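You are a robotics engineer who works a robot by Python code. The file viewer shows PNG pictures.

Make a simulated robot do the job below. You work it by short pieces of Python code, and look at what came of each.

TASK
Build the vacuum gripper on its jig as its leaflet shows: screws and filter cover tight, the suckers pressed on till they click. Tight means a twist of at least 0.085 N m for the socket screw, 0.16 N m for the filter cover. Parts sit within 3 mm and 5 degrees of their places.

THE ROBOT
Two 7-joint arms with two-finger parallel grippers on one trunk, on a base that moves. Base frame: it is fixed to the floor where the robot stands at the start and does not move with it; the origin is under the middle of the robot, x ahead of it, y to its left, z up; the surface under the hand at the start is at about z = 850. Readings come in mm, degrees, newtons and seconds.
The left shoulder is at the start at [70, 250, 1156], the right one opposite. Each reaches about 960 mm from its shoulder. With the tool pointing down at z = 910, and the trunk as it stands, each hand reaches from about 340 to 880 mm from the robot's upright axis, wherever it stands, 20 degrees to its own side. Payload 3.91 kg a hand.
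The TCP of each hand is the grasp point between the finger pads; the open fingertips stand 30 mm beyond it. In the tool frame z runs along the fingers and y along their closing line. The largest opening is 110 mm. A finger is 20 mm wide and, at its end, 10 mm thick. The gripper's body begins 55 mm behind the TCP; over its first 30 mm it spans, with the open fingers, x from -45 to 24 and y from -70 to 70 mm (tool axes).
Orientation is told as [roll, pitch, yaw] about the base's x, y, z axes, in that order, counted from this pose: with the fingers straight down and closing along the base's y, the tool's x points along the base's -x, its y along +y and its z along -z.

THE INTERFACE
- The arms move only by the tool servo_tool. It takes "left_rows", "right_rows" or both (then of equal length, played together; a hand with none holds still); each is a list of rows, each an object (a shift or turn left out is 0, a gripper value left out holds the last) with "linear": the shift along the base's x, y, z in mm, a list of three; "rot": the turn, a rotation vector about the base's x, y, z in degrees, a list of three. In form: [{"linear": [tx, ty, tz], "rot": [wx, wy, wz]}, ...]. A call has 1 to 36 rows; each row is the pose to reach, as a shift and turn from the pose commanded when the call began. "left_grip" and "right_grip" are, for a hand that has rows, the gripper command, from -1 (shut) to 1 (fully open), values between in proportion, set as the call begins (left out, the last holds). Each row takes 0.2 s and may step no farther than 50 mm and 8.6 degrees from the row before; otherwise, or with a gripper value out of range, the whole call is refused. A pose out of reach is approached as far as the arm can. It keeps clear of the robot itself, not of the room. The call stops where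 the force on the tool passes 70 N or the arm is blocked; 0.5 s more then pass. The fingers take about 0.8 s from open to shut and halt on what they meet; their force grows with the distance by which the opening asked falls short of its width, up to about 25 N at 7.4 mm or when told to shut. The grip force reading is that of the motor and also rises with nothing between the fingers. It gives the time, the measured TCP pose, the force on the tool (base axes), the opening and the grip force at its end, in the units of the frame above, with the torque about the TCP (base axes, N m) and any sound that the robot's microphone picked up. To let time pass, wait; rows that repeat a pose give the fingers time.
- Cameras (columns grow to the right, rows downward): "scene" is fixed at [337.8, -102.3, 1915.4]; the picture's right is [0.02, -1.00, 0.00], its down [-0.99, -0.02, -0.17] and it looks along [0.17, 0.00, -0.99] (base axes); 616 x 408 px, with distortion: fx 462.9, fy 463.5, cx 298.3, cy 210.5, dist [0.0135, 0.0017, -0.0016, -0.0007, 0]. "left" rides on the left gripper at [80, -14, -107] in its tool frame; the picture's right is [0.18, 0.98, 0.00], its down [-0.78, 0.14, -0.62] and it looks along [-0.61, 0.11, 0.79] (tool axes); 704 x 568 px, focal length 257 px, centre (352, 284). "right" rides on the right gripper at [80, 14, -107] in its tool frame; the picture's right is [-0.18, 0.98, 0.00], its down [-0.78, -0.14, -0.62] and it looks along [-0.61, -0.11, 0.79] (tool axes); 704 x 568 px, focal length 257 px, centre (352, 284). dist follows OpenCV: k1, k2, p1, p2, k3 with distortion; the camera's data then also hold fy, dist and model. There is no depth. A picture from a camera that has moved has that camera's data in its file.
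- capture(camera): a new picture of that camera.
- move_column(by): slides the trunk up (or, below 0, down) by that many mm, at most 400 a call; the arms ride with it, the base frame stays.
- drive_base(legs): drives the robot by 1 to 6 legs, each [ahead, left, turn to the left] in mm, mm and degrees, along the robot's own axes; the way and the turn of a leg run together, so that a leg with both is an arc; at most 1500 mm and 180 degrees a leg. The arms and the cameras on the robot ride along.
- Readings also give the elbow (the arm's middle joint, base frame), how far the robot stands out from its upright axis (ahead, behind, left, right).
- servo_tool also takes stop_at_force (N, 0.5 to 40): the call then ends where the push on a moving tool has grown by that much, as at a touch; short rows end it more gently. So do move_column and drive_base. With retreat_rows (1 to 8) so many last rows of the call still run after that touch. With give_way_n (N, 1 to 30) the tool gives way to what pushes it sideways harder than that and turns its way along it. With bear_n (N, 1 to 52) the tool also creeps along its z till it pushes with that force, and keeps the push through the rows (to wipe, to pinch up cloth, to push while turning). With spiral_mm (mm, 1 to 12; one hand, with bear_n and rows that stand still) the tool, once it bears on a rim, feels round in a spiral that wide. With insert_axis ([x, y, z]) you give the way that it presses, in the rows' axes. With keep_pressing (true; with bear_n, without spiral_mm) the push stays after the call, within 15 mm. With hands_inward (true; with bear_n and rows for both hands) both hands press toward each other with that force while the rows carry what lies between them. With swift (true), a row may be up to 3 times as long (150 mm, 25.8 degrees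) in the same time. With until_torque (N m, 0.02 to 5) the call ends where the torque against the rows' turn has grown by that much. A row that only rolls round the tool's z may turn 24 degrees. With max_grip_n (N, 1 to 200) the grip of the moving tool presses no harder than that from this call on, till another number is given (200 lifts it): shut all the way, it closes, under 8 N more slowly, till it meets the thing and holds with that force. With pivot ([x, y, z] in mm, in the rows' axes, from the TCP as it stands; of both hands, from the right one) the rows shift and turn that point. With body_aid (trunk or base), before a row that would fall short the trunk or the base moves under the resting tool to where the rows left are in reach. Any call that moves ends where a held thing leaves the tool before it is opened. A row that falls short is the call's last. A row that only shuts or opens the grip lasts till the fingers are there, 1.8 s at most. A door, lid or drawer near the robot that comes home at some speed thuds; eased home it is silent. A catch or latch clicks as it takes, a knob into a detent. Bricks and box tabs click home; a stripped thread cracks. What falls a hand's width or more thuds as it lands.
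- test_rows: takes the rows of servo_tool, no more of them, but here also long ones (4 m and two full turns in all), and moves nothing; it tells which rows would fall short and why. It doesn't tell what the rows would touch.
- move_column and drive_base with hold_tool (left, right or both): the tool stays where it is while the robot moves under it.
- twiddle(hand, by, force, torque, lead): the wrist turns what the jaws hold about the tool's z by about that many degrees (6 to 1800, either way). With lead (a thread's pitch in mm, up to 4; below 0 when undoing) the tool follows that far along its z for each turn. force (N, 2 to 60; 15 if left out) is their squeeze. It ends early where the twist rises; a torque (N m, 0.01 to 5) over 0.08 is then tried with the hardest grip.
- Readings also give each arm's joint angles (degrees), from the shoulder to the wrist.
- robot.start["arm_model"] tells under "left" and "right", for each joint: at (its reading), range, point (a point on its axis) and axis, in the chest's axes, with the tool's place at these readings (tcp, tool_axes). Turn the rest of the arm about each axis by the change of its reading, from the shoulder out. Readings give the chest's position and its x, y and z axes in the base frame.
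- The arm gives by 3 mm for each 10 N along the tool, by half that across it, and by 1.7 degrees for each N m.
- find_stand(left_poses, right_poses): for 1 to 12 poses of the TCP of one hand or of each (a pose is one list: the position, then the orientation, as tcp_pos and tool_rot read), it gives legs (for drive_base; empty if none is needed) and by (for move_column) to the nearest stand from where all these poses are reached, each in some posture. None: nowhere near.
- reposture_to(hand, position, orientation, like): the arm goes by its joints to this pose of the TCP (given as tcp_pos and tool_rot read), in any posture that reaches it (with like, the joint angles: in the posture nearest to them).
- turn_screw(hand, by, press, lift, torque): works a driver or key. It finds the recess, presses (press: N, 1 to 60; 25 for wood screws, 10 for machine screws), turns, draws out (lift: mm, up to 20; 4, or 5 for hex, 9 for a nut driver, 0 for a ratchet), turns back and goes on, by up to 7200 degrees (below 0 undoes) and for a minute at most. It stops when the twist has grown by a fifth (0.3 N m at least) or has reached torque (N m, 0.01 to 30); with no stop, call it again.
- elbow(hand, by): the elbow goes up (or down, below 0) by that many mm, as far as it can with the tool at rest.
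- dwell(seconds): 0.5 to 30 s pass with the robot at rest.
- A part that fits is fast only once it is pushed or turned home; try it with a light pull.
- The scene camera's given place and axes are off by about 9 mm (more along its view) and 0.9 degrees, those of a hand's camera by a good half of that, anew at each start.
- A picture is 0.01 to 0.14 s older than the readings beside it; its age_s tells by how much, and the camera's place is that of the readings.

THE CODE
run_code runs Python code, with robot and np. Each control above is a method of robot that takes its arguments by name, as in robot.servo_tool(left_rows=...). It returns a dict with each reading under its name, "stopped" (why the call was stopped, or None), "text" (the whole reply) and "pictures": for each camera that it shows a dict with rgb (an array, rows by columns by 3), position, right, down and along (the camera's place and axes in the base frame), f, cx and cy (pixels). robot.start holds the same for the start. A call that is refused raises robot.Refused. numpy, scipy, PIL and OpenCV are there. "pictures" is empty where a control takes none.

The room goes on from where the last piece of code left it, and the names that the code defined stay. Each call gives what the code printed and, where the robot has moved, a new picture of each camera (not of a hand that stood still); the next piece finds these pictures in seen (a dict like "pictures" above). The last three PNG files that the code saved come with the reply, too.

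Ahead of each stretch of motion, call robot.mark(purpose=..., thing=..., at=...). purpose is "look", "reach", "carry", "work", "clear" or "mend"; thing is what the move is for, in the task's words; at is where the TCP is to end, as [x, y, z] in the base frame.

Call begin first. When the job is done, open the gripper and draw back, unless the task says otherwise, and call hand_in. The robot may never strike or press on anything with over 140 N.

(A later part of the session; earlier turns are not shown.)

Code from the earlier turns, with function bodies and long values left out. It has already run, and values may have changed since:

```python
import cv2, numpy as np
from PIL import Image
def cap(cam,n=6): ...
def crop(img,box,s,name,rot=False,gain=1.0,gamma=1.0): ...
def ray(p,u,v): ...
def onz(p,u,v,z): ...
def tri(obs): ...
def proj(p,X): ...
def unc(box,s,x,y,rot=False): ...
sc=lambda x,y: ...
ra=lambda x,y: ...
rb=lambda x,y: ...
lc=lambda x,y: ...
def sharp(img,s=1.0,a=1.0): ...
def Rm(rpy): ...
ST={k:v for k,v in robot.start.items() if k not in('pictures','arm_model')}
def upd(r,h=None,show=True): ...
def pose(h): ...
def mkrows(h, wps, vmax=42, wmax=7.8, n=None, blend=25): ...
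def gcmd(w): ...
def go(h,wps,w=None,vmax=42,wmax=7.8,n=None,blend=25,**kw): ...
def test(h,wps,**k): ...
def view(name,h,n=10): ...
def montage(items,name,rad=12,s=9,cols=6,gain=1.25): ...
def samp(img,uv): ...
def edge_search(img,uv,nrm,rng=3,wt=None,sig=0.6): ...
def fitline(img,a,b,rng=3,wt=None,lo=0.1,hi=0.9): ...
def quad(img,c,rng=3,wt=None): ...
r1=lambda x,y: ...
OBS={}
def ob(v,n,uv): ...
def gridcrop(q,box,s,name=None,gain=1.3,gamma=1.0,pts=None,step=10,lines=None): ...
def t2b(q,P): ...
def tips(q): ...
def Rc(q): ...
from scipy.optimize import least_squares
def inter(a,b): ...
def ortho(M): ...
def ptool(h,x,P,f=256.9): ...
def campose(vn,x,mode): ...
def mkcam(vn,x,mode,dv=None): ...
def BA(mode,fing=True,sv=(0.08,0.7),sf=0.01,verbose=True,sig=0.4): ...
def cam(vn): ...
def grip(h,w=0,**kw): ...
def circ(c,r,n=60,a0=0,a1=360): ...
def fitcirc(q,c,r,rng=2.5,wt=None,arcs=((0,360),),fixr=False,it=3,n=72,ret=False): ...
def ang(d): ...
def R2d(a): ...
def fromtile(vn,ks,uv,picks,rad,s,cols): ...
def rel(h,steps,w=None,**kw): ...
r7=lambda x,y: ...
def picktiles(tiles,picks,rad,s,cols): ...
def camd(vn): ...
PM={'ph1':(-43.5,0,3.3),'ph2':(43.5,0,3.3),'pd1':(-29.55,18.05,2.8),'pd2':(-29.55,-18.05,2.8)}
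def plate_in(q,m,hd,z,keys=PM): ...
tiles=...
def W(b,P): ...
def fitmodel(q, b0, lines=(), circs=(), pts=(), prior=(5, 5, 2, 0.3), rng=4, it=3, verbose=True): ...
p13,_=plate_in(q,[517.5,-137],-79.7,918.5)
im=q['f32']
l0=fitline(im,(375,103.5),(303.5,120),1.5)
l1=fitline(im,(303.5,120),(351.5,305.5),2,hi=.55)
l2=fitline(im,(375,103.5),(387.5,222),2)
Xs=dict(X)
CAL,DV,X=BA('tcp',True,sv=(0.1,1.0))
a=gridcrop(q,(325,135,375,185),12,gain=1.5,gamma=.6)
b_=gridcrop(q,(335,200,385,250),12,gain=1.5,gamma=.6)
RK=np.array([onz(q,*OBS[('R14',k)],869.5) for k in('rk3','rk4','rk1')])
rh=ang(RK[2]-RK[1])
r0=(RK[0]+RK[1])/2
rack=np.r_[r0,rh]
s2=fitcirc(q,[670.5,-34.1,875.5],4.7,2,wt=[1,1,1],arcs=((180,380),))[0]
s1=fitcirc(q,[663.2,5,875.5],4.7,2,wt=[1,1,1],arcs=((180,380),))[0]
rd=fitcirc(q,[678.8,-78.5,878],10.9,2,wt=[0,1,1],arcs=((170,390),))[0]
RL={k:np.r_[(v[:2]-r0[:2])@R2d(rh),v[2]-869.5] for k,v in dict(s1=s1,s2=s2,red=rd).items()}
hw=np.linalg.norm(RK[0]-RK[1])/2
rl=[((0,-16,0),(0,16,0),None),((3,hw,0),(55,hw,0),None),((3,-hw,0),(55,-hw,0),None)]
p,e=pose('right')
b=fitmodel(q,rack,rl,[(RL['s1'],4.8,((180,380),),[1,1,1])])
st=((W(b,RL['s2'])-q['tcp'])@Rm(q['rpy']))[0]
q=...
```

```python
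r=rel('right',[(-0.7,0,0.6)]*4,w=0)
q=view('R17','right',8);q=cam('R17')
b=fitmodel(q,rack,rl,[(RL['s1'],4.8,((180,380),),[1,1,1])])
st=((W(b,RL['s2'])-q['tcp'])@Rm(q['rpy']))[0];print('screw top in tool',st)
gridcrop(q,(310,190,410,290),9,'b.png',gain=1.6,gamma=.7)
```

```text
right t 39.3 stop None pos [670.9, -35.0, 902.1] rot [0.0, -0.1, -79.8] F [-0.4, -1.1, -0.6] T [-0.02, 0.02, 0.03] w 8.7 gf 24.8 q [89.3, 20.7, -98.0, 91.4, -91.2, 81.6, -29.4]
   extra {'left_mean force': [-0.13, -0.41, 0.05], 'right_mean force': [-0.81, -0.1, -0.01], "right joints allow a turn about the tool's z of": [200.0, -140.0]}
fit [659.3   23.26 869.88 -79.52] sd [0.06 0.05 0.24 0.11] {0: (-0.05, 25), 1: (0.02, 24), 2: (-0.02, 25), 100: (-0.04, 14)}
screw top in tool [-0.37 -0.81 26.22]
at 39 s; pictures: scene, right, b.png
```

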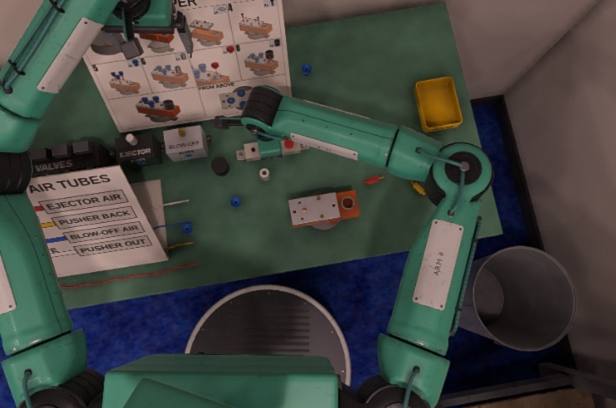

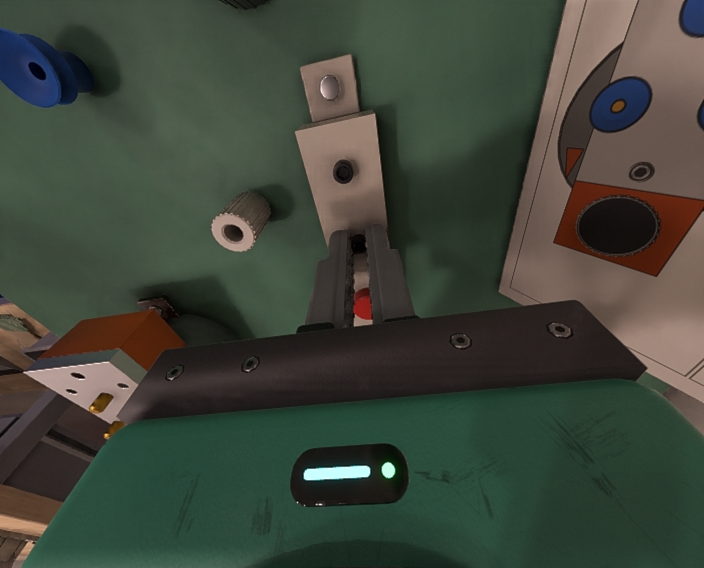

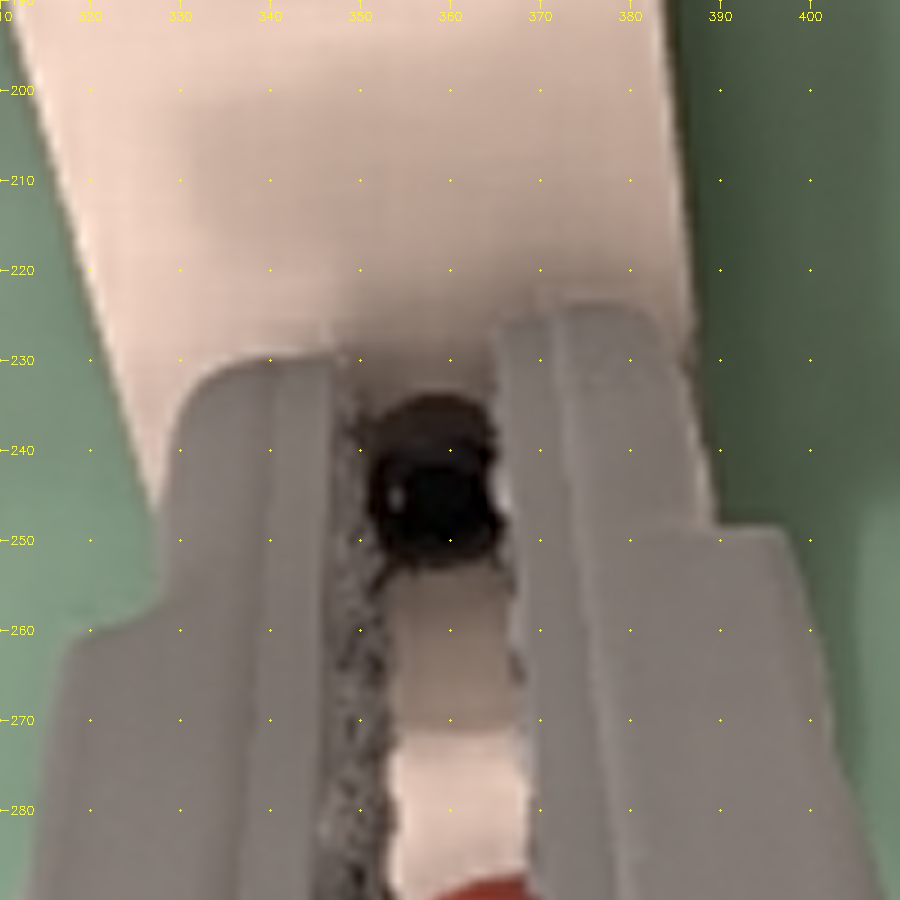

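```python
robot.mark(purpose='carry',thing='socket screw',at=[509.6,-94.2,958])
p,e=pose('right')
r=go('right',[(p+[0,0,38],[0,0,-79.7]),([600,-60,990],[0,0,-79.7]),([522,-90,988],[0,0,-79.7]),([509.6,-94.2,977],[0,0,-79.7])],vmax=30,blend=14)
q=view('R18','right',12);q=cam('R18')
PL=np.array([517.3,-137.0,918.2,-79.75])
pl=[((-52.5,-26,0),(-52.5,26,0),[1,1,1]),((-50,28,0),(-20,28,0),None),((-50,-28,0),(-25,-28,0),None)]
out=lambda b:W(b,[(-52.5,-28,0),(-52.5,28,0),(52.5,28,0),(52.5,-28,0),(-52.5,-28,0)])
gridcrop(q,(290,180,430,320),8,'b.png',gain=1.3,gamma=.8,lines=[proj(q,out(PL))])
gridcrop(q,(335,205,385,260),18,'a.png',gain=1.3,gamma=.6)
```

```text
right t 41.7 stop None pos [510.5, -93.4, 978.4] rot [0.0, 0.0, -79.9] F [0.4, -0.5, 0.1] T [-0.01, 0.04, 0.0] w 8.7 gf 25.3 q [96.4, 34.9, -94.4, 124.9, -86.5, 86.5, -10.5]
   extra {"right joints allow a turn about the tool's z of": [180.0, -160.0]}
at 42 s; pictures: scene, right, b.png, a.png
```

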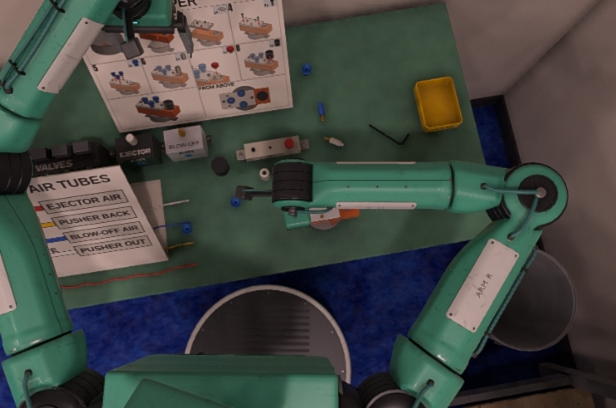

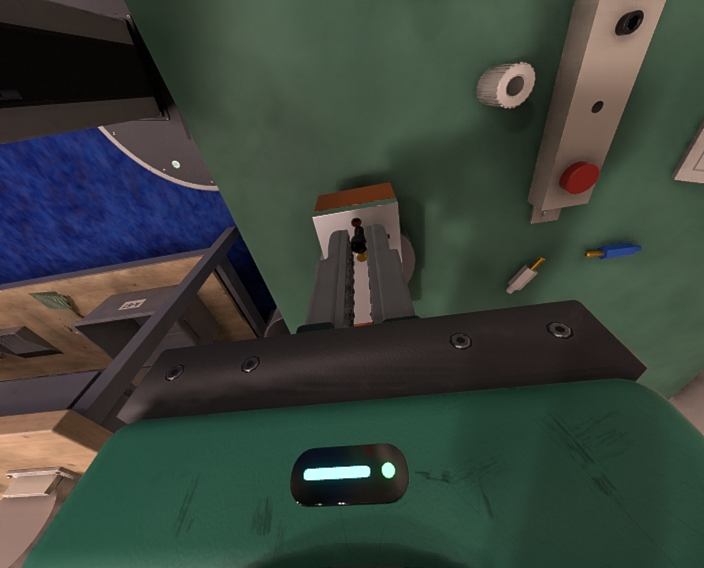

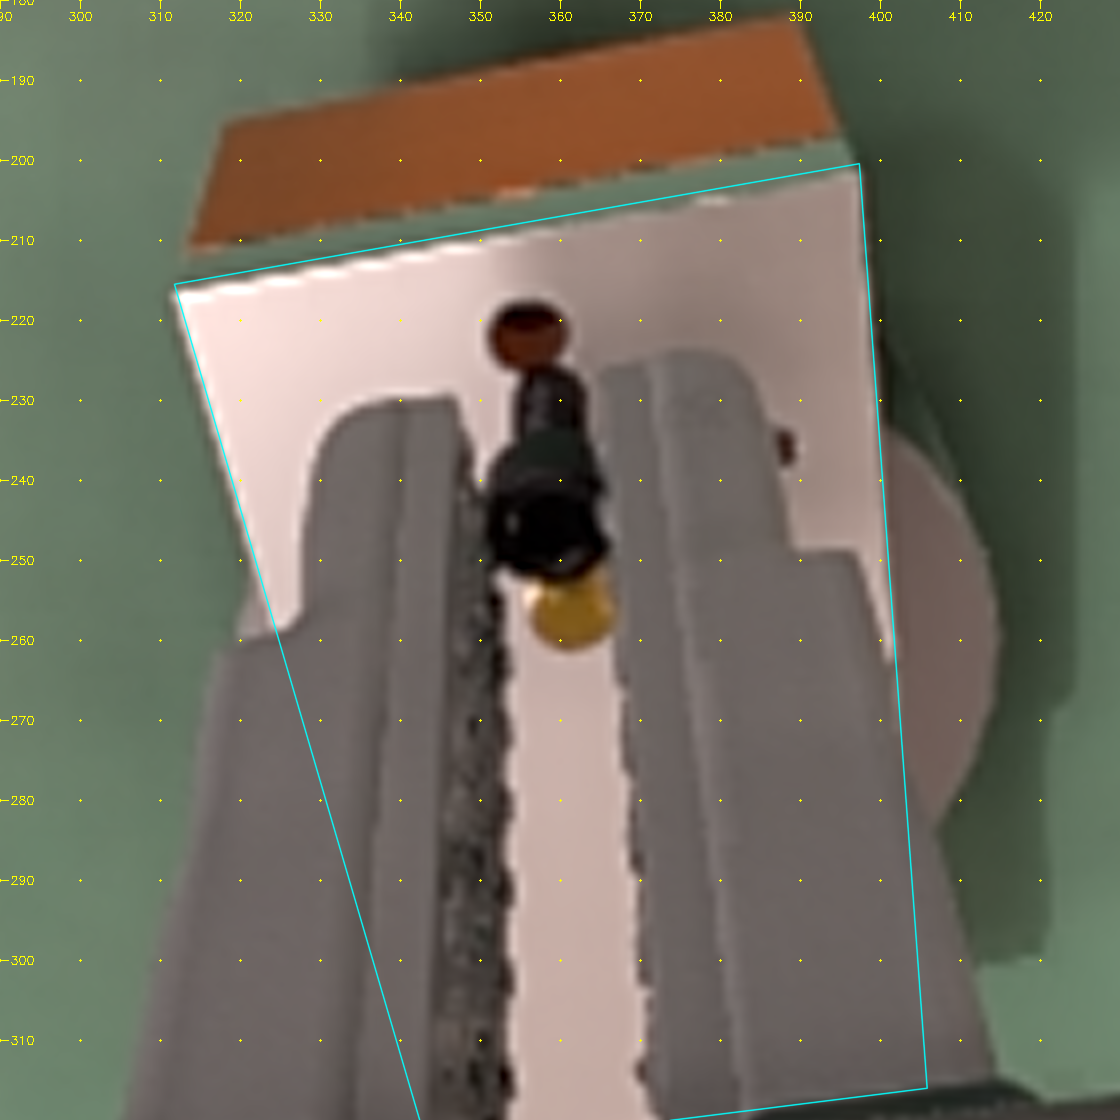

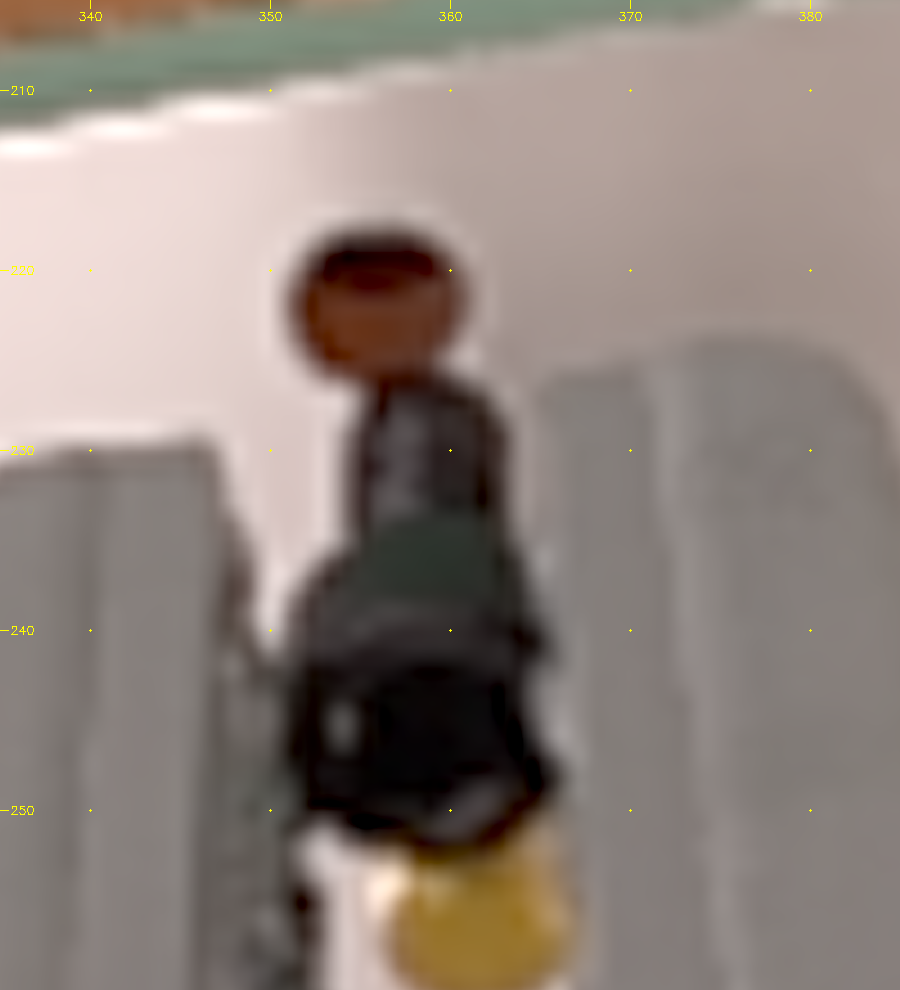

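```python
def b2t(q,P): return (np.atleast_2d(P)-q['tcp'])@Rm(q['rpy'])
def ont(q,u,v,axis,val):
    o,d=ray(q,u,v);R=Rm(q['rpy']);o=(o-q['tcp'])@R;d=d@R;return o+d*(val-o[axis])/d[axis]
pl=[((-52.5,-26,0),(-52.5,26,0),None),((-52.5,-26,-38),(-52.5,26,-38),None),((-50,28,0),(-20,28,0),None),((-50,-28,0),(-25,-28,0),None)]
b=fitmodel(q,PL+[0,-0.8,0,0],pl,[((-43.5,0,0),3.3,((60,300),),[1,1,1])],rng=2.2)
hc=fitcirc(q,W(b,[-43.5,0,0])[0],3.3,2,wt=[1,1,1],arcs=((-20,220),));print(hc,b2t(q,hc[0]))
print('tip near edge',ont(q,358.3,225.5,0,2.2),'head top',ont(q,358.6,245.7,2,26.2),'head foot near',ont(q,358.4,233.7,2,32.2),'shank sides',ont(q,354.2,231,2,42),ont(q,363.2,231,2,42))
```

```text
fit [ 517.25 -137.1   919.35  -79.66] sd [0.13 0.15 0.33 0.17] {0: (-0.29, 25), 1: (0.93, 25), 2: (-0.04, 20), 3: (0.14, 16), 100: (0.11, 20)}
(array([509.4 , -94.56, 919.35]), np.float64(3.33), np.float64(0.03)) [[-0.95 -1.28 59.05]]
tip near edge [ 2.2   0.62 46.9 ] head top [-0.06  0.02 26.2 ] head foot near [ 4.21  0.72 32.2 ] shank sides [ 1.41 -2.12 42.  ] [ 0.45  3.24 42.  ]
at 42 s; pictures: none, as the robot has not moved
```

```python
r=rel('right',[(-1.66,-1.2,-3,0.1),(-1.66,-1.2,-6.5,0.1),(-1.66,-1.2,-8,0.1)])
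q=view('R19','right',10);q=cam('R19')
pl=[((-52.5,-26,0),(-52.5,26,0),None),((-52.5,-26,-8),(-52.5,26,-8),None),((-50,28,0),(-20,28,0),None),((-50,-28,0),(-25,-28,0),None)]
b=fitmodel(q,b,pl,[((-43.5,0,0),3.3,((110,250),),[1,1,1])],rng=2.2)
print(b2t(q,W(b,[-43.5,0,0])))
gridcrop(q,(335,205,385,260),18,'a.png',gain=1.3,gamma=.6,lines=[proj(q,circ(W(b,[-43.5,0,0])[0],3.3))])
```

```text
right t 42.5 stop None pos [509.1, -95.6, 969.3] rot [0.0, -0.1, -79.8] F [1.3, 0.1, -0.2] T [-0.01, 0.0, 0.02] w 8.7 gf 24.9 q [95.5, 35.2, -95.0, 125.4, -87.8, 86.0, -10.3]
   extra {"right joints allow a turn about the tool's z of": [180.0, -160.0]}
fit [ 517.8  -137.58  918.81  -79.83] sd [0.11 0.13 0.29 0.15] {0: (-0.12, 25), 1: (0.21, 25), 2: (0.01, 21), 3: (0.03, 17), 100: (0.13, 11)}
[[ 0.73  1.15 50.49]]
at 43 s; pictures: scene, right, a.png
```

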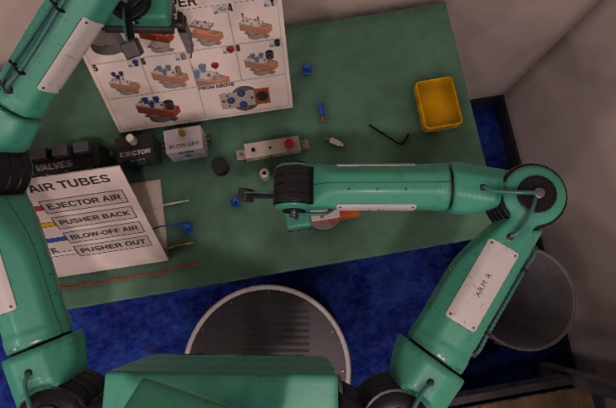

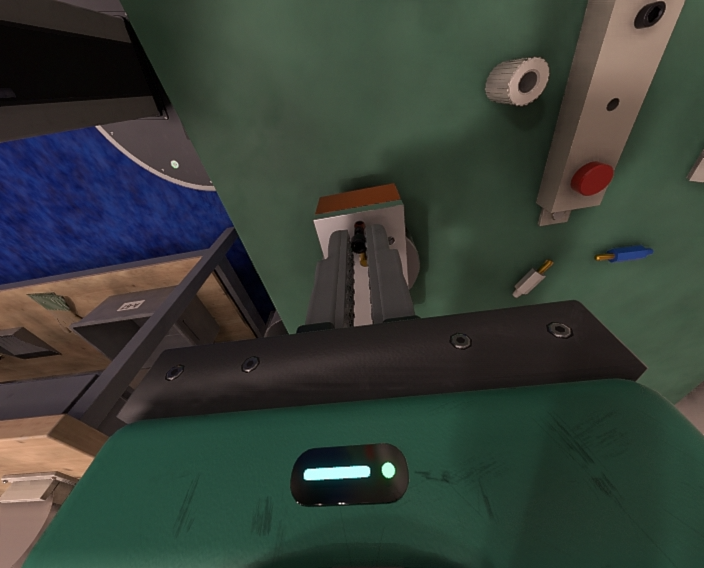

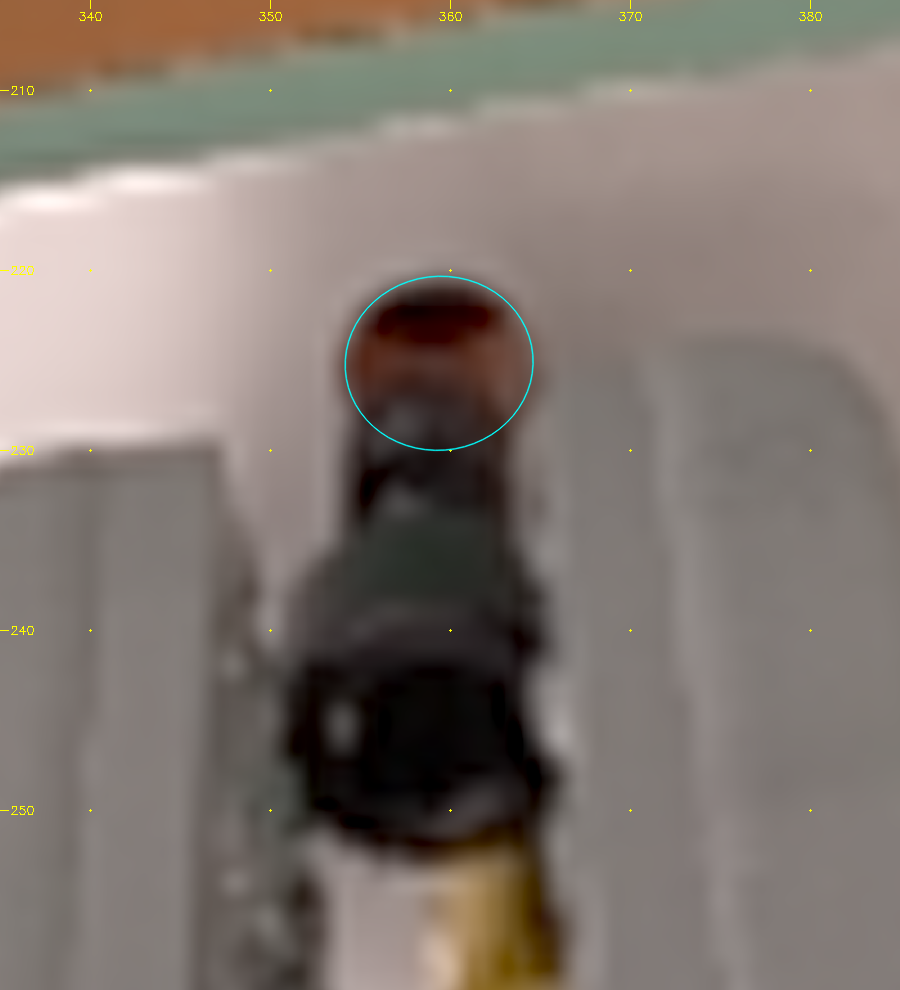

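```python
r=rel('right',[(0.3,0.75,-z) for z in(0.5,1.5,2.5,3.5,5,6.5,8,9.5,11,12.5,14,15.5,17,18.5)],stop_at_force=3)
q=view('R20','right',10);q=cam('R20')
b=fitmodel(q,b,[pl[0],pl[1],((-50,28,0),(-25,28,0),None),((-50,-28,0),(-30,-28,0),None)],rng=2.5)
print(b2t(q,W(b,[-43.5,0,0])))
gridcrop(q,(335,205,385,260),18,'a.png',gain=1.3,gamma=.6,lines=[proj(q,circ(W(b,[-43.5,0,0])[0],3.3))])
```

```text
right t 45.5 stop stopped in row 12 (right hand): the force on the tool changed by as much as was asked; the commanded pose now lies on the row's line, as far along as the tool got pos [508.7, -92.5, 955.7] rot [0.1, 0.0, -79.2] F [-0.6, 0.5, -0.7] T [-0.01, 0.03, 0.0] w 8.7 gf 24.7 q [94.2, 34.9, -95.9, 125.3, -89.6, 85.2, -10.6]
   extra {"right joints allow a turn about the tool's z of": [180.0, -160.0], 'stopped in row 12 (right hand)': "the force on the tool changed by as much as was asked; the commanded pose now lies on the row's line, as far along as the tool got"}
fit [ 517.15 -139.37  918.63  -79.8 ] sd [0.15 0.16 0.3  0.19] {0: (-0.1, 7), 1: (0.04, 25), 2: (-0.06, 18), 3: (0.02, 11)}
[[-4.13 -0.09 37.07]]
at 45 s; pictures: scene, right, a.png
```

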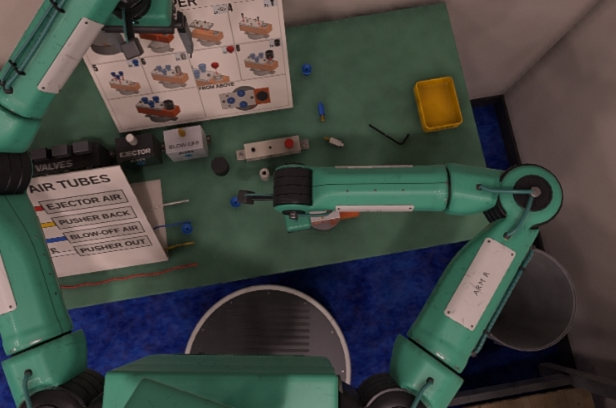

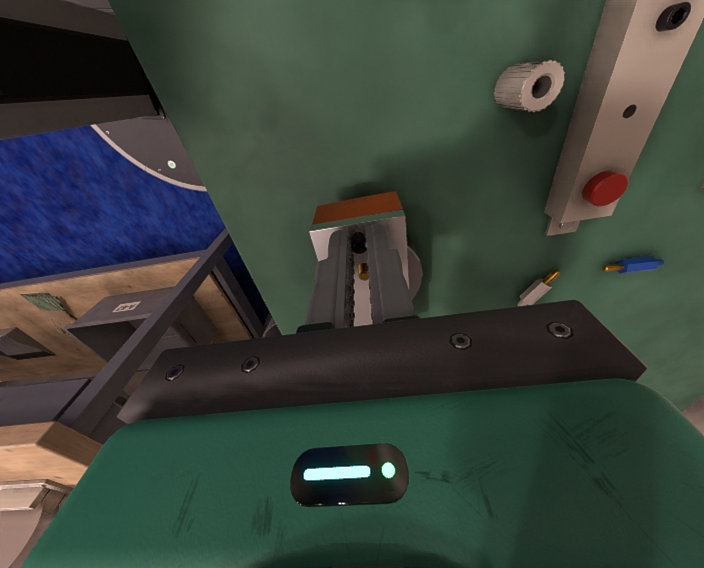

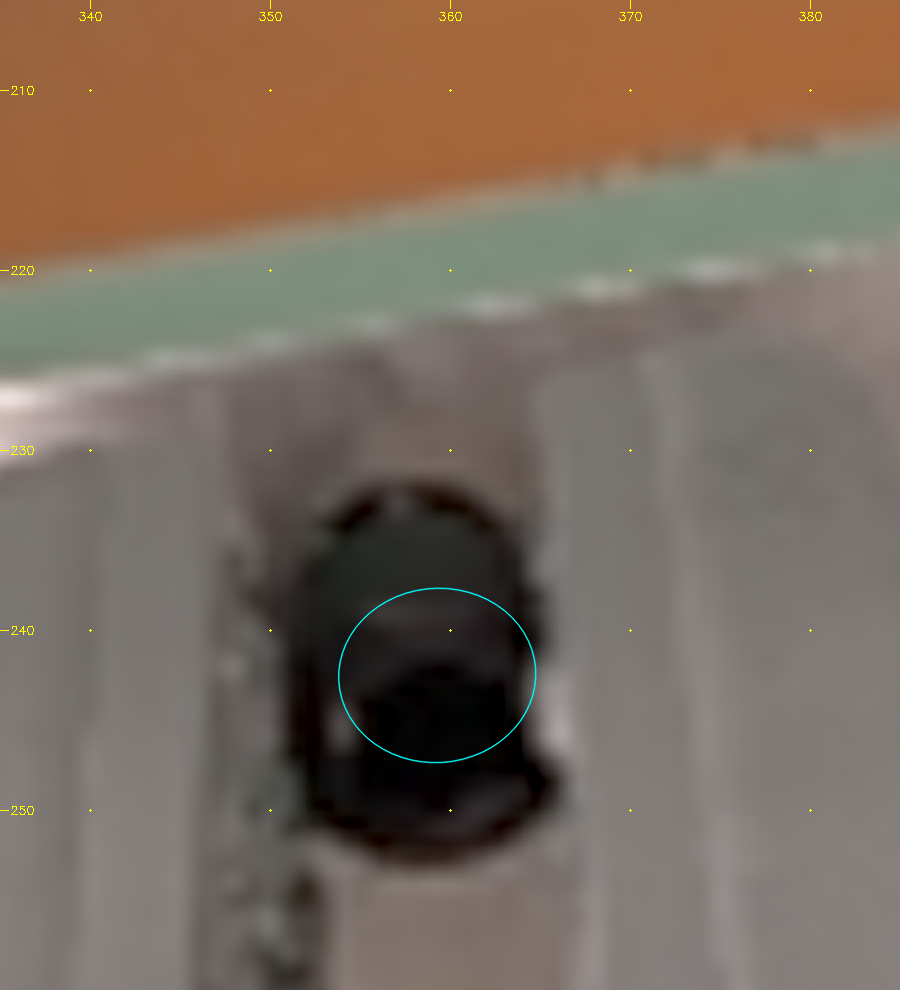

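```python
pl2=[((-52.5,-26,0),(-52.5,26,0),[1,-0.6,0]),((-52.5,-26,-8),(-52.5,26,-8),[-1,0.5,0.7]),((-50,28,0),(-25,28,0),None),((-50,-28,0),(-35,-28,0),None)]
for vn in('R18','R19','R20'):
    q=cam(vn);b=fitmodel(q,[517.5,-137.3,918.8,-79.75],pl2,rng=3);print(b2t(q,W(b,[-43.5,0,0])))
a=gridcrop(cam('R19'),(305,195,415,285),6,gain=1.3,gamma=.7);c=gridcrop(q,(305,195,415,285),6,gain=1.3,gamma=.7,lines=[proj(q,out(b))]);Image.fromarray(np.hstack([a,c])).save('a.png')
Image.fromarray(np.hstack([gridcrop(cam(v),(345,220,372,260),17,gain=2.5,gamma=.6) for v in('R17','R19','R20')])).save('b.png')
```

```text
fit [ 517.3  -137.33  919.    -79.69] sd [0.13 0.16 0.39 0.15] {0: (-0.11, 25), 1: (0.11, 25), 2: (-0.01, 17), 3: (0.01, 10)}
[[-0.94 -1.17 59.4 ]]
fit [ 517.85 -137.56  918.8   -79.79] sd [0.12 0.15 0.35 0.15] {0: (-0.09, 25), 1: (0.14, 25), 2: (-0.0, 17), 3: (-0.01, 10)}
[[ 0.74  1.17 50.5 ]]
fit [ 516.62 -135.4   918.53  -79.51] sd [0.12 0.14 0.29 0.15] {0: (-0.06, 25), 1: (-0.01, 25), 2: (-0.0, 18), 3: (-0.04, 11)}
[[-0.13 -0.09 37.17]]
at 45 s; pictures: a.png, b.png
```

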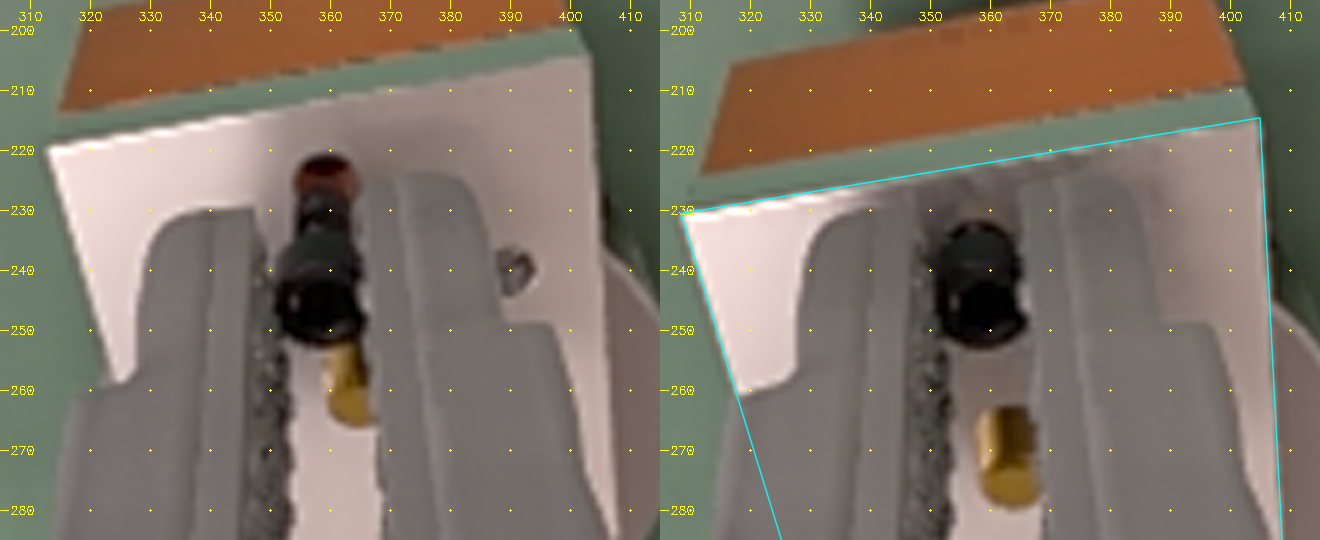

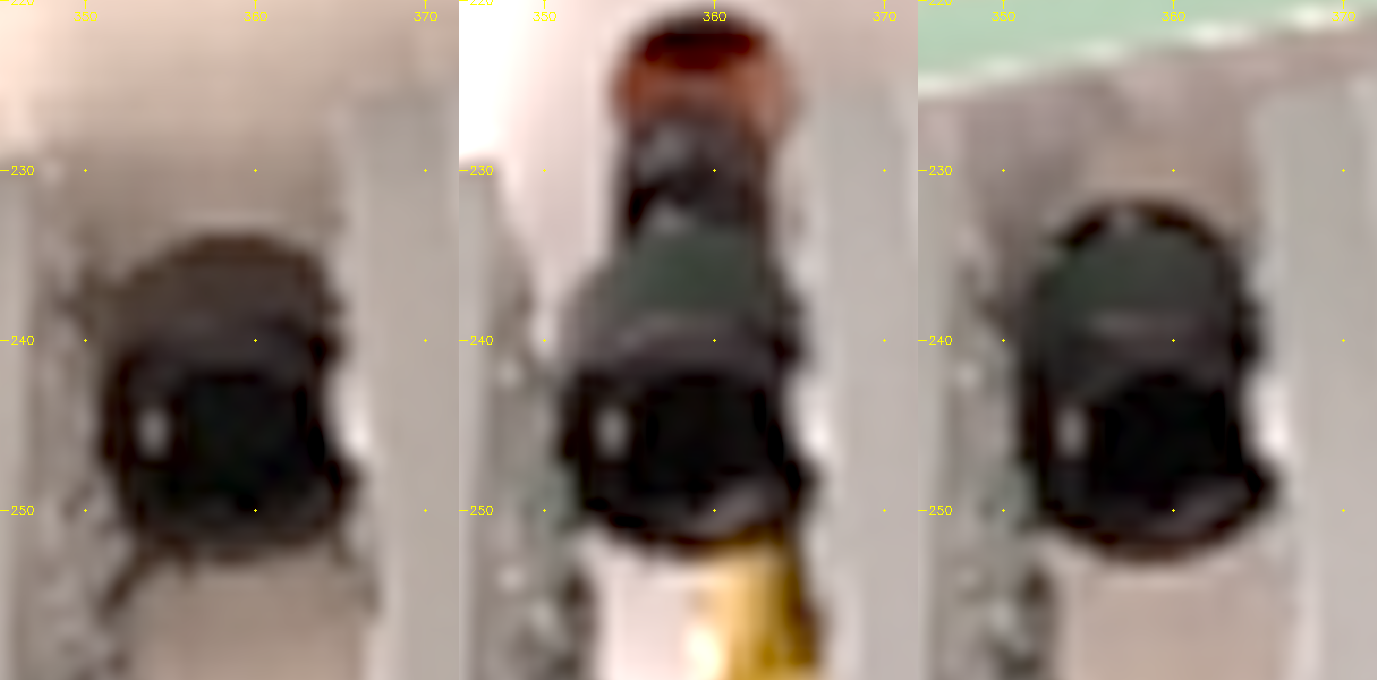

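```python
robot.mark(purpose='work',thing='socket screw',at=[509,-93,952])
def yawrows(d,step=24,dx=0,dy=0,dz=0,hold=0):
    n=int(np.ceil(abs(d)/step-1e-6));return [(0,0,0,0)]*hold+[(dx*i/n,dy*i/n,dz*i/n,d*i/n) for i in range(1,n+1)]
def zrows(h,d,step=23.5,sh=(0,0,0),hold=0):
    # turn by d degrees of yaw about the vertical
    return yawrows(d,step,*sh,hold)
r=rel('right',zrows('right',-45,12),bear_n=3,until_torque=0.1)
q=view('R21','right',6);q=cam('R21')
gridcrop(q,(290,180,430,320),8,'b.png',gain=1.3,gamma=.8,lines=[proj(q,out(b))])
```

```text
right t 46.7 stop None pos [508.8, -92.5, 955.5] rot [-0.3, 0.2, -124.5] F [-1.3, 3.3, 1.5] T [0.04, -0.01, 0.02] w 8.7 gf 25.8 q [93.2, 35.2, -94.9, 125.2, -89.7, 85.7, 34.3]
   extra {"right joints allow a turn about the tool's z of": [140.0, -200.0]}
at 47 s; pictures: scene, right, b.png
```

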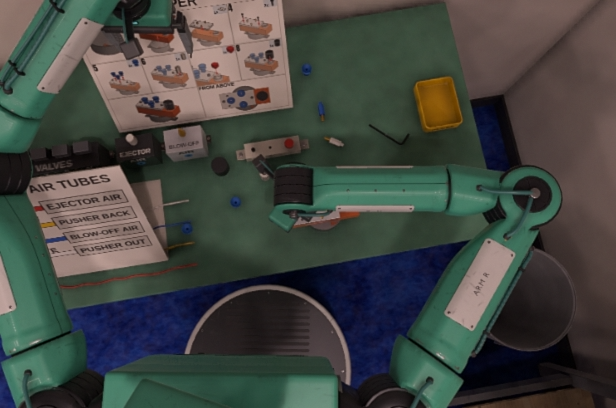

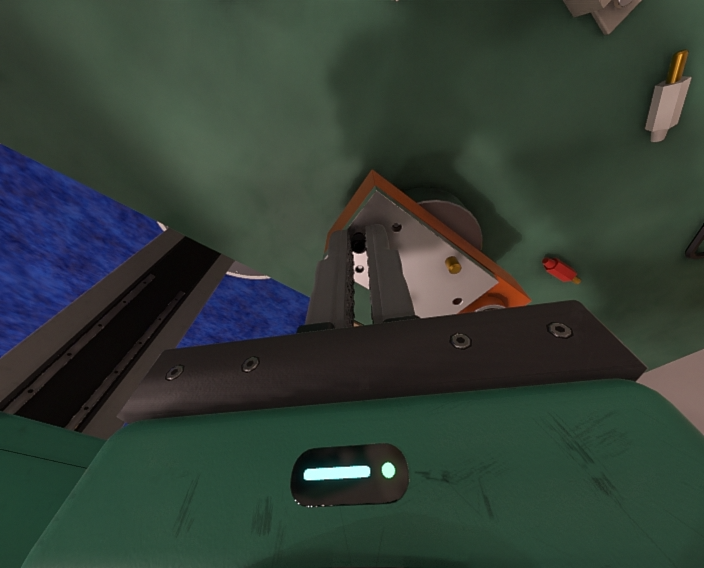

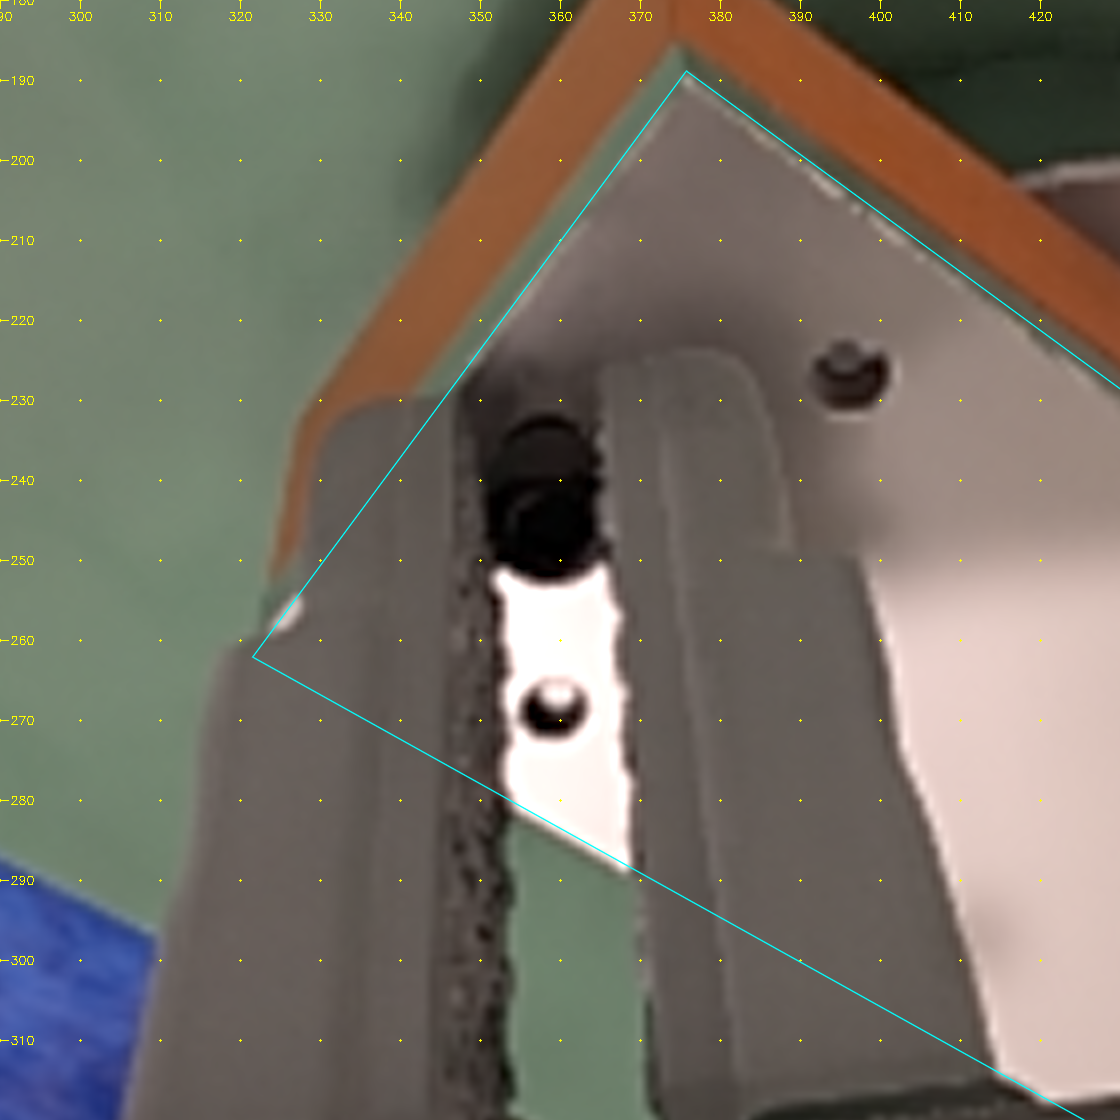

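```python
r=rel('right',zrows('right',90,hold=1),w=14.5)
qa=view('R22','right',6);qa=cam('R22')
r=rel('right',zrows('right',-90,hold=2),w=3.5,bear_n=2,until_torque=0.1)
q=view('R23','right',6);q=cam('R23')
Image.fromarray(np.hstack([gridcrop(v,(305,190,415,300),6,gain=1.3,gamma=.8,lines=[proj(v,out(b))]) for v in(qa,q)])).save('b.png')
```

```text
right t 48.4 stop None pos [510.5, -94.9, 954.6] rot [0.3, 0.2, -33.9] F [-0.1, 0.0, 0.6] T [0.0, 0.01, 0.02] w 14.5 gf 0.1 q [93.3, 35.2, -95.3, 125.2, -90.1, 85.5, -56.1]
   extra {"right joints allow a turn about the tool's z of": [230.0, -110.0]}
right t 50.7 stop None pos [507.7, -94.5, 954.4] rot [0.2, 0.2, -124.6] F [-1.7, 1.5, 0.5] T [0.02, 0.07, -0.01] w 9.1 gf 16.8 q [91.4, 35.2, -93.3, 125.4, -91.0, 87.3, 34.8]
   extra {"right joints allow a turn about the tool's z of": [130.0, -200.0]}
at 51 s; pictures: scene, b.png
```

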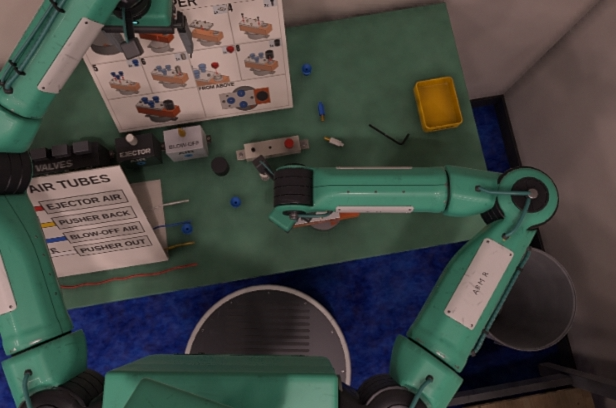

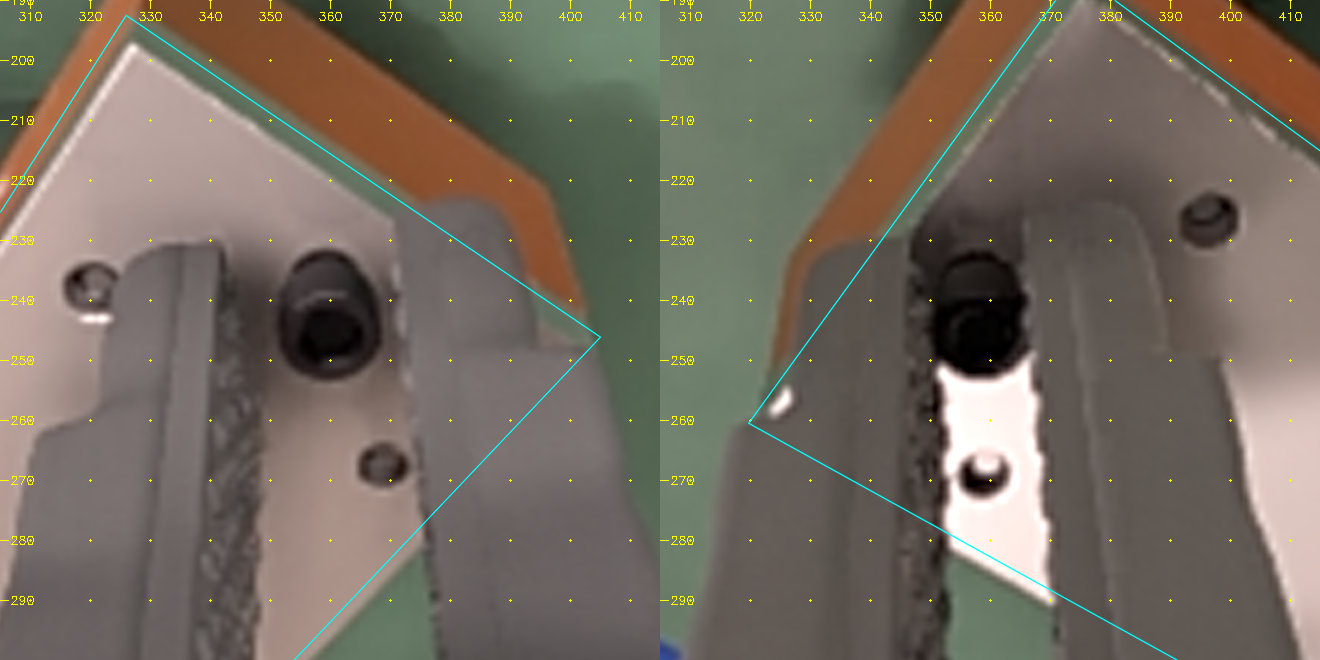

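```python
def occl(q,uv,extra=()):
    m=np.zeros((568,704),np.uint8);w=q['w']/2
    for s in(-1,1):
        for (y1,z0,z1) in((11.5,0,31.5),(17,-60,12)):
            P=t2b(q,[[x,s*y,z] for x in(-11,11) for y in(w-1,w+y1) for z in(z0,z1)]);cv2.fillConvexPoly(m,cv2.convexHull(proj(q,P).round().astype(np.int32)),1)
    poly=np.array([[110,415],[160,345],[580,296],[704,420],[704,568],[0,568]]) if q['cam']=='right' else np.array([[95,335],[130,280],[550,330],[704,480],[704,568],[0,568],[0,480]])
    cv2.fillPoly(m,[poly.astype(np.int32)],1)
    for P in extra: cv2.fillConvexPoly(m,cv2.convexHull(proj(q,P).round().astype(np.int32)),1)
    m=cv2.dilate(m,np.ones((5,5),np.uint8));iu=np.round(uv).astype(int)
    inside=(iu[:,0]>4)&(iu[:,0]<699)&(iu[:,1]>4)&(iu[:,1]<563)
    return ~inside|(m[np.clip(iu[:,1],0,567),np.clip(iu[:,0],0,703)]>0)
def cyl(c,r,h): return np.vstack([circ(c,r,16),circ(np.array(c)+[0,0,h],r,16)])
ONPL={'n1':((-21.1,0,0),4,10),'n2':((13.95,20.6,0),4,10),'n3':((13.95,-20.6,0),4,10),'neck':((75.5,0,-8),15.5,10),'s1':((-43.5,0,0),5,11)}
def fitasm(q,b0=None,held=None,verbose=True,search=5):
    b0=np.array(PL if b0 is None else b0,float)
    cl=(q['position'][:2]-b0[:2])@R2d(b0[3]);P=[];N=[];WT=[];ID=[]
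    O=np.array([1,-.7,-.7])
    def L(a,c,n,wt,i):
        a=np.array(a,float);c=np.array(c,float);k=int(np.linalg.norm(c-a)/1.5)
        for t in np.linspace(0,1,k): P.append(a+t*(c-a));N.append(n);WT.append(wt);ID.append(i)
    G=np.array([-1,.45,0])
    for nm,a,c,n,face in(('e',(-52.5,-26),(-52.5,26),(-1,0,0),-52.5-cl[0]),('+',(-50,28),(50,28),(0,1,0),cl[1]-28),('-',(-50,-28),(50,-28),(0,-1,0),-28-cl[1])):
        L((*a,0),(*c,0),n,G,'t'+nm)
        if face>30: L((*a,-8),(*c,-8),n,O,'m'+nm)
    for nm,a,c,n,face in(('f',(97.5,-26),(97.5,26),(1,0,0),cl[0]-97.5),('+',(62,28),(95,28),(0,1,0),cl[1]-28),('-',(62,-28),(95,-28),(0,-1,0),-28-cl[1])):
        if face<0: L((*a,-8),(*c,-8),n,-O,'b'+nm)
    if cl[0]<50: L((52.5,-26,0),(52.5,26,0),(1,0,0),O,'tf')
    for k,(x,y,rr) in PM.items():
        if (k=='ph1' and 's1' in ONPL) or (k=='ph2' and 's2' in ONPL): continue
        for a in np.linspace(0,2*np.pi,16,endpoint=False): P.append([x+(rr-.1)*np.cos(a),y+(rr-.1)*np.sin(a),0]);N.append((np.cos(a),np.sin(a),0));WT.append(np.ones(3)*.4);ID.append(k)
    P,N,WT,ID=map(np.array,(P,N,WT,ID))
    ex=[W(b0,cyl(c,r_+1.5,h)) for c,r_,h in ONPL.values()]
    if held is not None: ex.append(t2b(q,cyl([0,0,held[1]],held[0],held[2]-held[1])))
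    ok=~occl(q,proj(q,W(b0,P)),ex);P,N,WT,ID=P[ok],N[ok],WT[ok],ID[ok]
    im=cv2.GaussianBlur(q['f32'],(0,0),0.7)
    def geom(b):
        uv=proj(q,W(b,P));tg=proj(q,W(b,P+0.01*np.cross([0,0,1],N)))-uv;n=np.stack([-tg[:,1],tg[:,0]],1);n/=np.linalg.norm(n,axis=1)[:,None]
        return uv,n*np.sign(np.sum(n*(proj(q,W(b,P+0.01*N))-uv),1))[:,None]
    uv,n=geom(b0);best=(-1e9,None)
    for dx in np.arange(-search,search+.1,.5):
        for dy in np.arange(-search,search+.1,.5):
            u_=proj(q,W(b0+[dx,dy,0,0],P));s=np.tanh(np.sum((samp(im,u_+n)-samp(im,u_-n))*WT,1)/15).sum()
            if s>best[0]: best=(s,b0+[dx,dy,0,0])
    b=best[1]
    for k in range(3):
        uv,n=geom(b);t=np.arange(-2,2.01,.1);PP=uv[:,None]+t[None,:,None]*n[:,None];m=np.sum((samp(im,PP+.5*n[:,None])-samp(im,PP-.5*n[:,None]))*WT[:,None],-1)
        kk=m.argmax(1);mx=m.max(1);w_=np.clip(m-.6*mx[:,None],0,None)*(np.abs(t[None]-t[kk][:,None])<1.5);off=(w_@t)/(w_.sum(1)+1e-9);ok=(mx>2.5)&(kk>1)&(kk<len(t)-2)&~occl(q,uv,ex)
        E=uv+n*off[:,None]
        def f(x):
            o=np.sum((proj(q,W(x,P[ok]))-E[ok])*n[ok],1)/.5;return np.r_[o/(1+o**2)**.25,(x-b0)/[5,5,2,.4]]
        s=least_squares(f,b);b=s.x
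    e=np.sum((proj(q,W(b,P))-E)*n,1)
    if verbose: print('asm',b,'sd',np.sqrt(np.diag(np.linalg.inv(s.jac.T@s.jac))),{str(i):(round(float(np.median(e[ok&(ID==i)])),2),int((ok&(ID==i)).sum())) for i in np.unique(ID[ok])})
    return b
PL=np.array([517.3,-136.8,918.5,-79.75])
for vn in('R18','R19','R20','R21','R22','R23'):
    q=cam(vn);b=fitasm(q);print(vn,b2t(q,W(b,[-43.5,0,0])))
import io,contextlib
def stroke(h,d=90,feed=0.2,wo=14.5,wc=3.5,tq=0.07,corr=(0,0,0),step=23.5):
    with contextlib.redirect_stdout(io.StringIO()):
        r0=rel(h,zrows(h,d,hold=1,sh=corr),w=wo)
        y0=r0[h+'_tool_rot'][2]
        r=rel(h,zrows(h,-d,step,hold=2,sh=(0,0,-feed)),w=wc,until_torque=tq)
    ex={k:v for k,v in r.items() if k not in robot.start and 'joints allow' not in k}
    print('t',r['clock'],'back F',r0[h+'_ft_force'],r0['stopped'],'| yaw',y0,'->',r[h+'_tool_rot'],'pos',r[h+'_tcp_pos'],'F',r[h+'_ft_force'],'T',r[h+'_ft_torque'],'w',r[h+'_grip_width'],r[h+'_grasp_force'],r['stopped'],ex)
    return r
for i in range(4):
    r=stroke('right',feed=0.15,corr=(0.15,0.1,0) if i==0 else (0,0,0))
    if r['stopped']: break
q=view('R24','right',6);q=cam('R24');b=fitasm(q);print(b2t(q,W(b,[-43.5,0,0])),ST['right_joint angles'])
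Image.fromarray(np.hstack([gridcrop(cam(v),(345,220,372,260),17,gain=2.5,gamma=.6) for v in('R21','R23','R24')])).save('b.png')
```

```text
asm [ 517.29 -137.23  919.22  -79.7 ] sd [0.12 0.16 0.37 0.15] {'me': (-0.09, 34), 't+': (0.01, 13), 't-': (0.01, 13), 'te': (0.11, 32)}
R18 [[-0.85 -1.15 59.18]]
asm [ 517.81 -137.5   918.96  -79.83] sd [0.12 0.14 0.34 0.14] {'me': (-0.11, 34), 't+': (-0.02, 17), 't-': (0.02, 11), 'te': (0.09, 32)}
R19 [[ 0.81  1.18 50.34]]
asm [ 516.61 -135.32  918.75  -79.52] sd [0.14 0.17 0.39 0.15] {'me': (-0.03, 34), 't+': (-0.01, 13), 't-': (-0.0, 5), 'te': (0.17, 12)}
R20 [[-0.05 -0.08 36.95]]
asm [ 515.83 -135.29  918.81  -80.25] sd [0.05 0.09 0.19 0.07] {'me': (-0.03, 16), 'pd1': (-0.03, 16), 'ph2': (0.23, 16), 't+': (0.02, 58), 'te': (-0.07, 14), 'tf': (-0.17, 7)}
R21 [[-0.25 -0.13 36.69]]
asm [ 518.33 -136.66  919.01  -79.58] sd [0.06 0.09 0.22 0.08] {'me': (-0.16, 17), 'pd1': (-0.37, 7), 'pd2': (-0.54, 3), 't+': (0.14, 11), 't-': (0.06, 59), 'te': (0.03, 15), 'tf': (-0.21, 6)}
R22 [[ 0.48  0.64 35.6 ]]
asm [ 515.42 -136.55  919.55  -80.33] sd [0.05 0.09 0.19 0.07] {'me': (0.02, 17), 'pd1': (-0.18, 16), 'pd2': (-0.14, 1), 'ph2': (0.22, 16), 't+': (0.03, 57), 't-': (0.22, 2), 'te': (-0.17, 14), 'tf': (-0.23, 6)}
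R23 [[ 0.8  -0.25 34.86]]
t 54.3 back F [-0.5, 0.7, 0.2] None | yaw -34.0 -> [-0.1, -0.1, -124.6] pos [509.7, -93.7, 953.7] F [-2.3, 0.6, 0.6] T [0.01, 0.03, -0.01] w 8.7 17.0 None {}
t 57.9 back F [-0.2, -0.8, 0.7] None | yaw -34.3 -> [0.0, 0.1, -124.7] pos [507.7, -93.8, 953.9] F [-0.7, -0.1, 0.1] T [0.03, 0.0, 0.04] w 9.4 17.1 None {}
t 61.5 back F [0.5, 1.0, -0.4] None | yaw -34.0 -> [0.3, 0.0, -124.7] pos [508.5, -93.2, 954.5] F [-1.5, -0.8, 3.2] T [-0.02, 0.06, -0.01] w 8.7 17.6 None {}
t 65.1 back F [0.3, -0.5, -0.3] None | yaw -34.3 -> [0.3, 0.1, -124.9] pos [509.6, -93.8, 952.0] F [0.3, 2.4, -0.5] T [0.1, 0.01, 0.02] w 9.3 17.3 None {}
asm [ 516.82 -136.66  918.55  -80.19] sd [0.05 0.09 0.17 0.06] {'me': (-0.01, 15), 'pd1': (-0.06, 13), 'pd2': (-0.15, 3), 'ph2': (0.12, 16), 't+': (0.01, 61), 't-': (0.15, 2), 'te': (-0.09, 13), 'tf': (-0.14, 7)}
[[-0.17 -0.34 33.44]] [89.9, 35.1, -93.0, 125.3, -92.3, 87.6, 35.1]
at 65 s; pictures: scene, b.png
```

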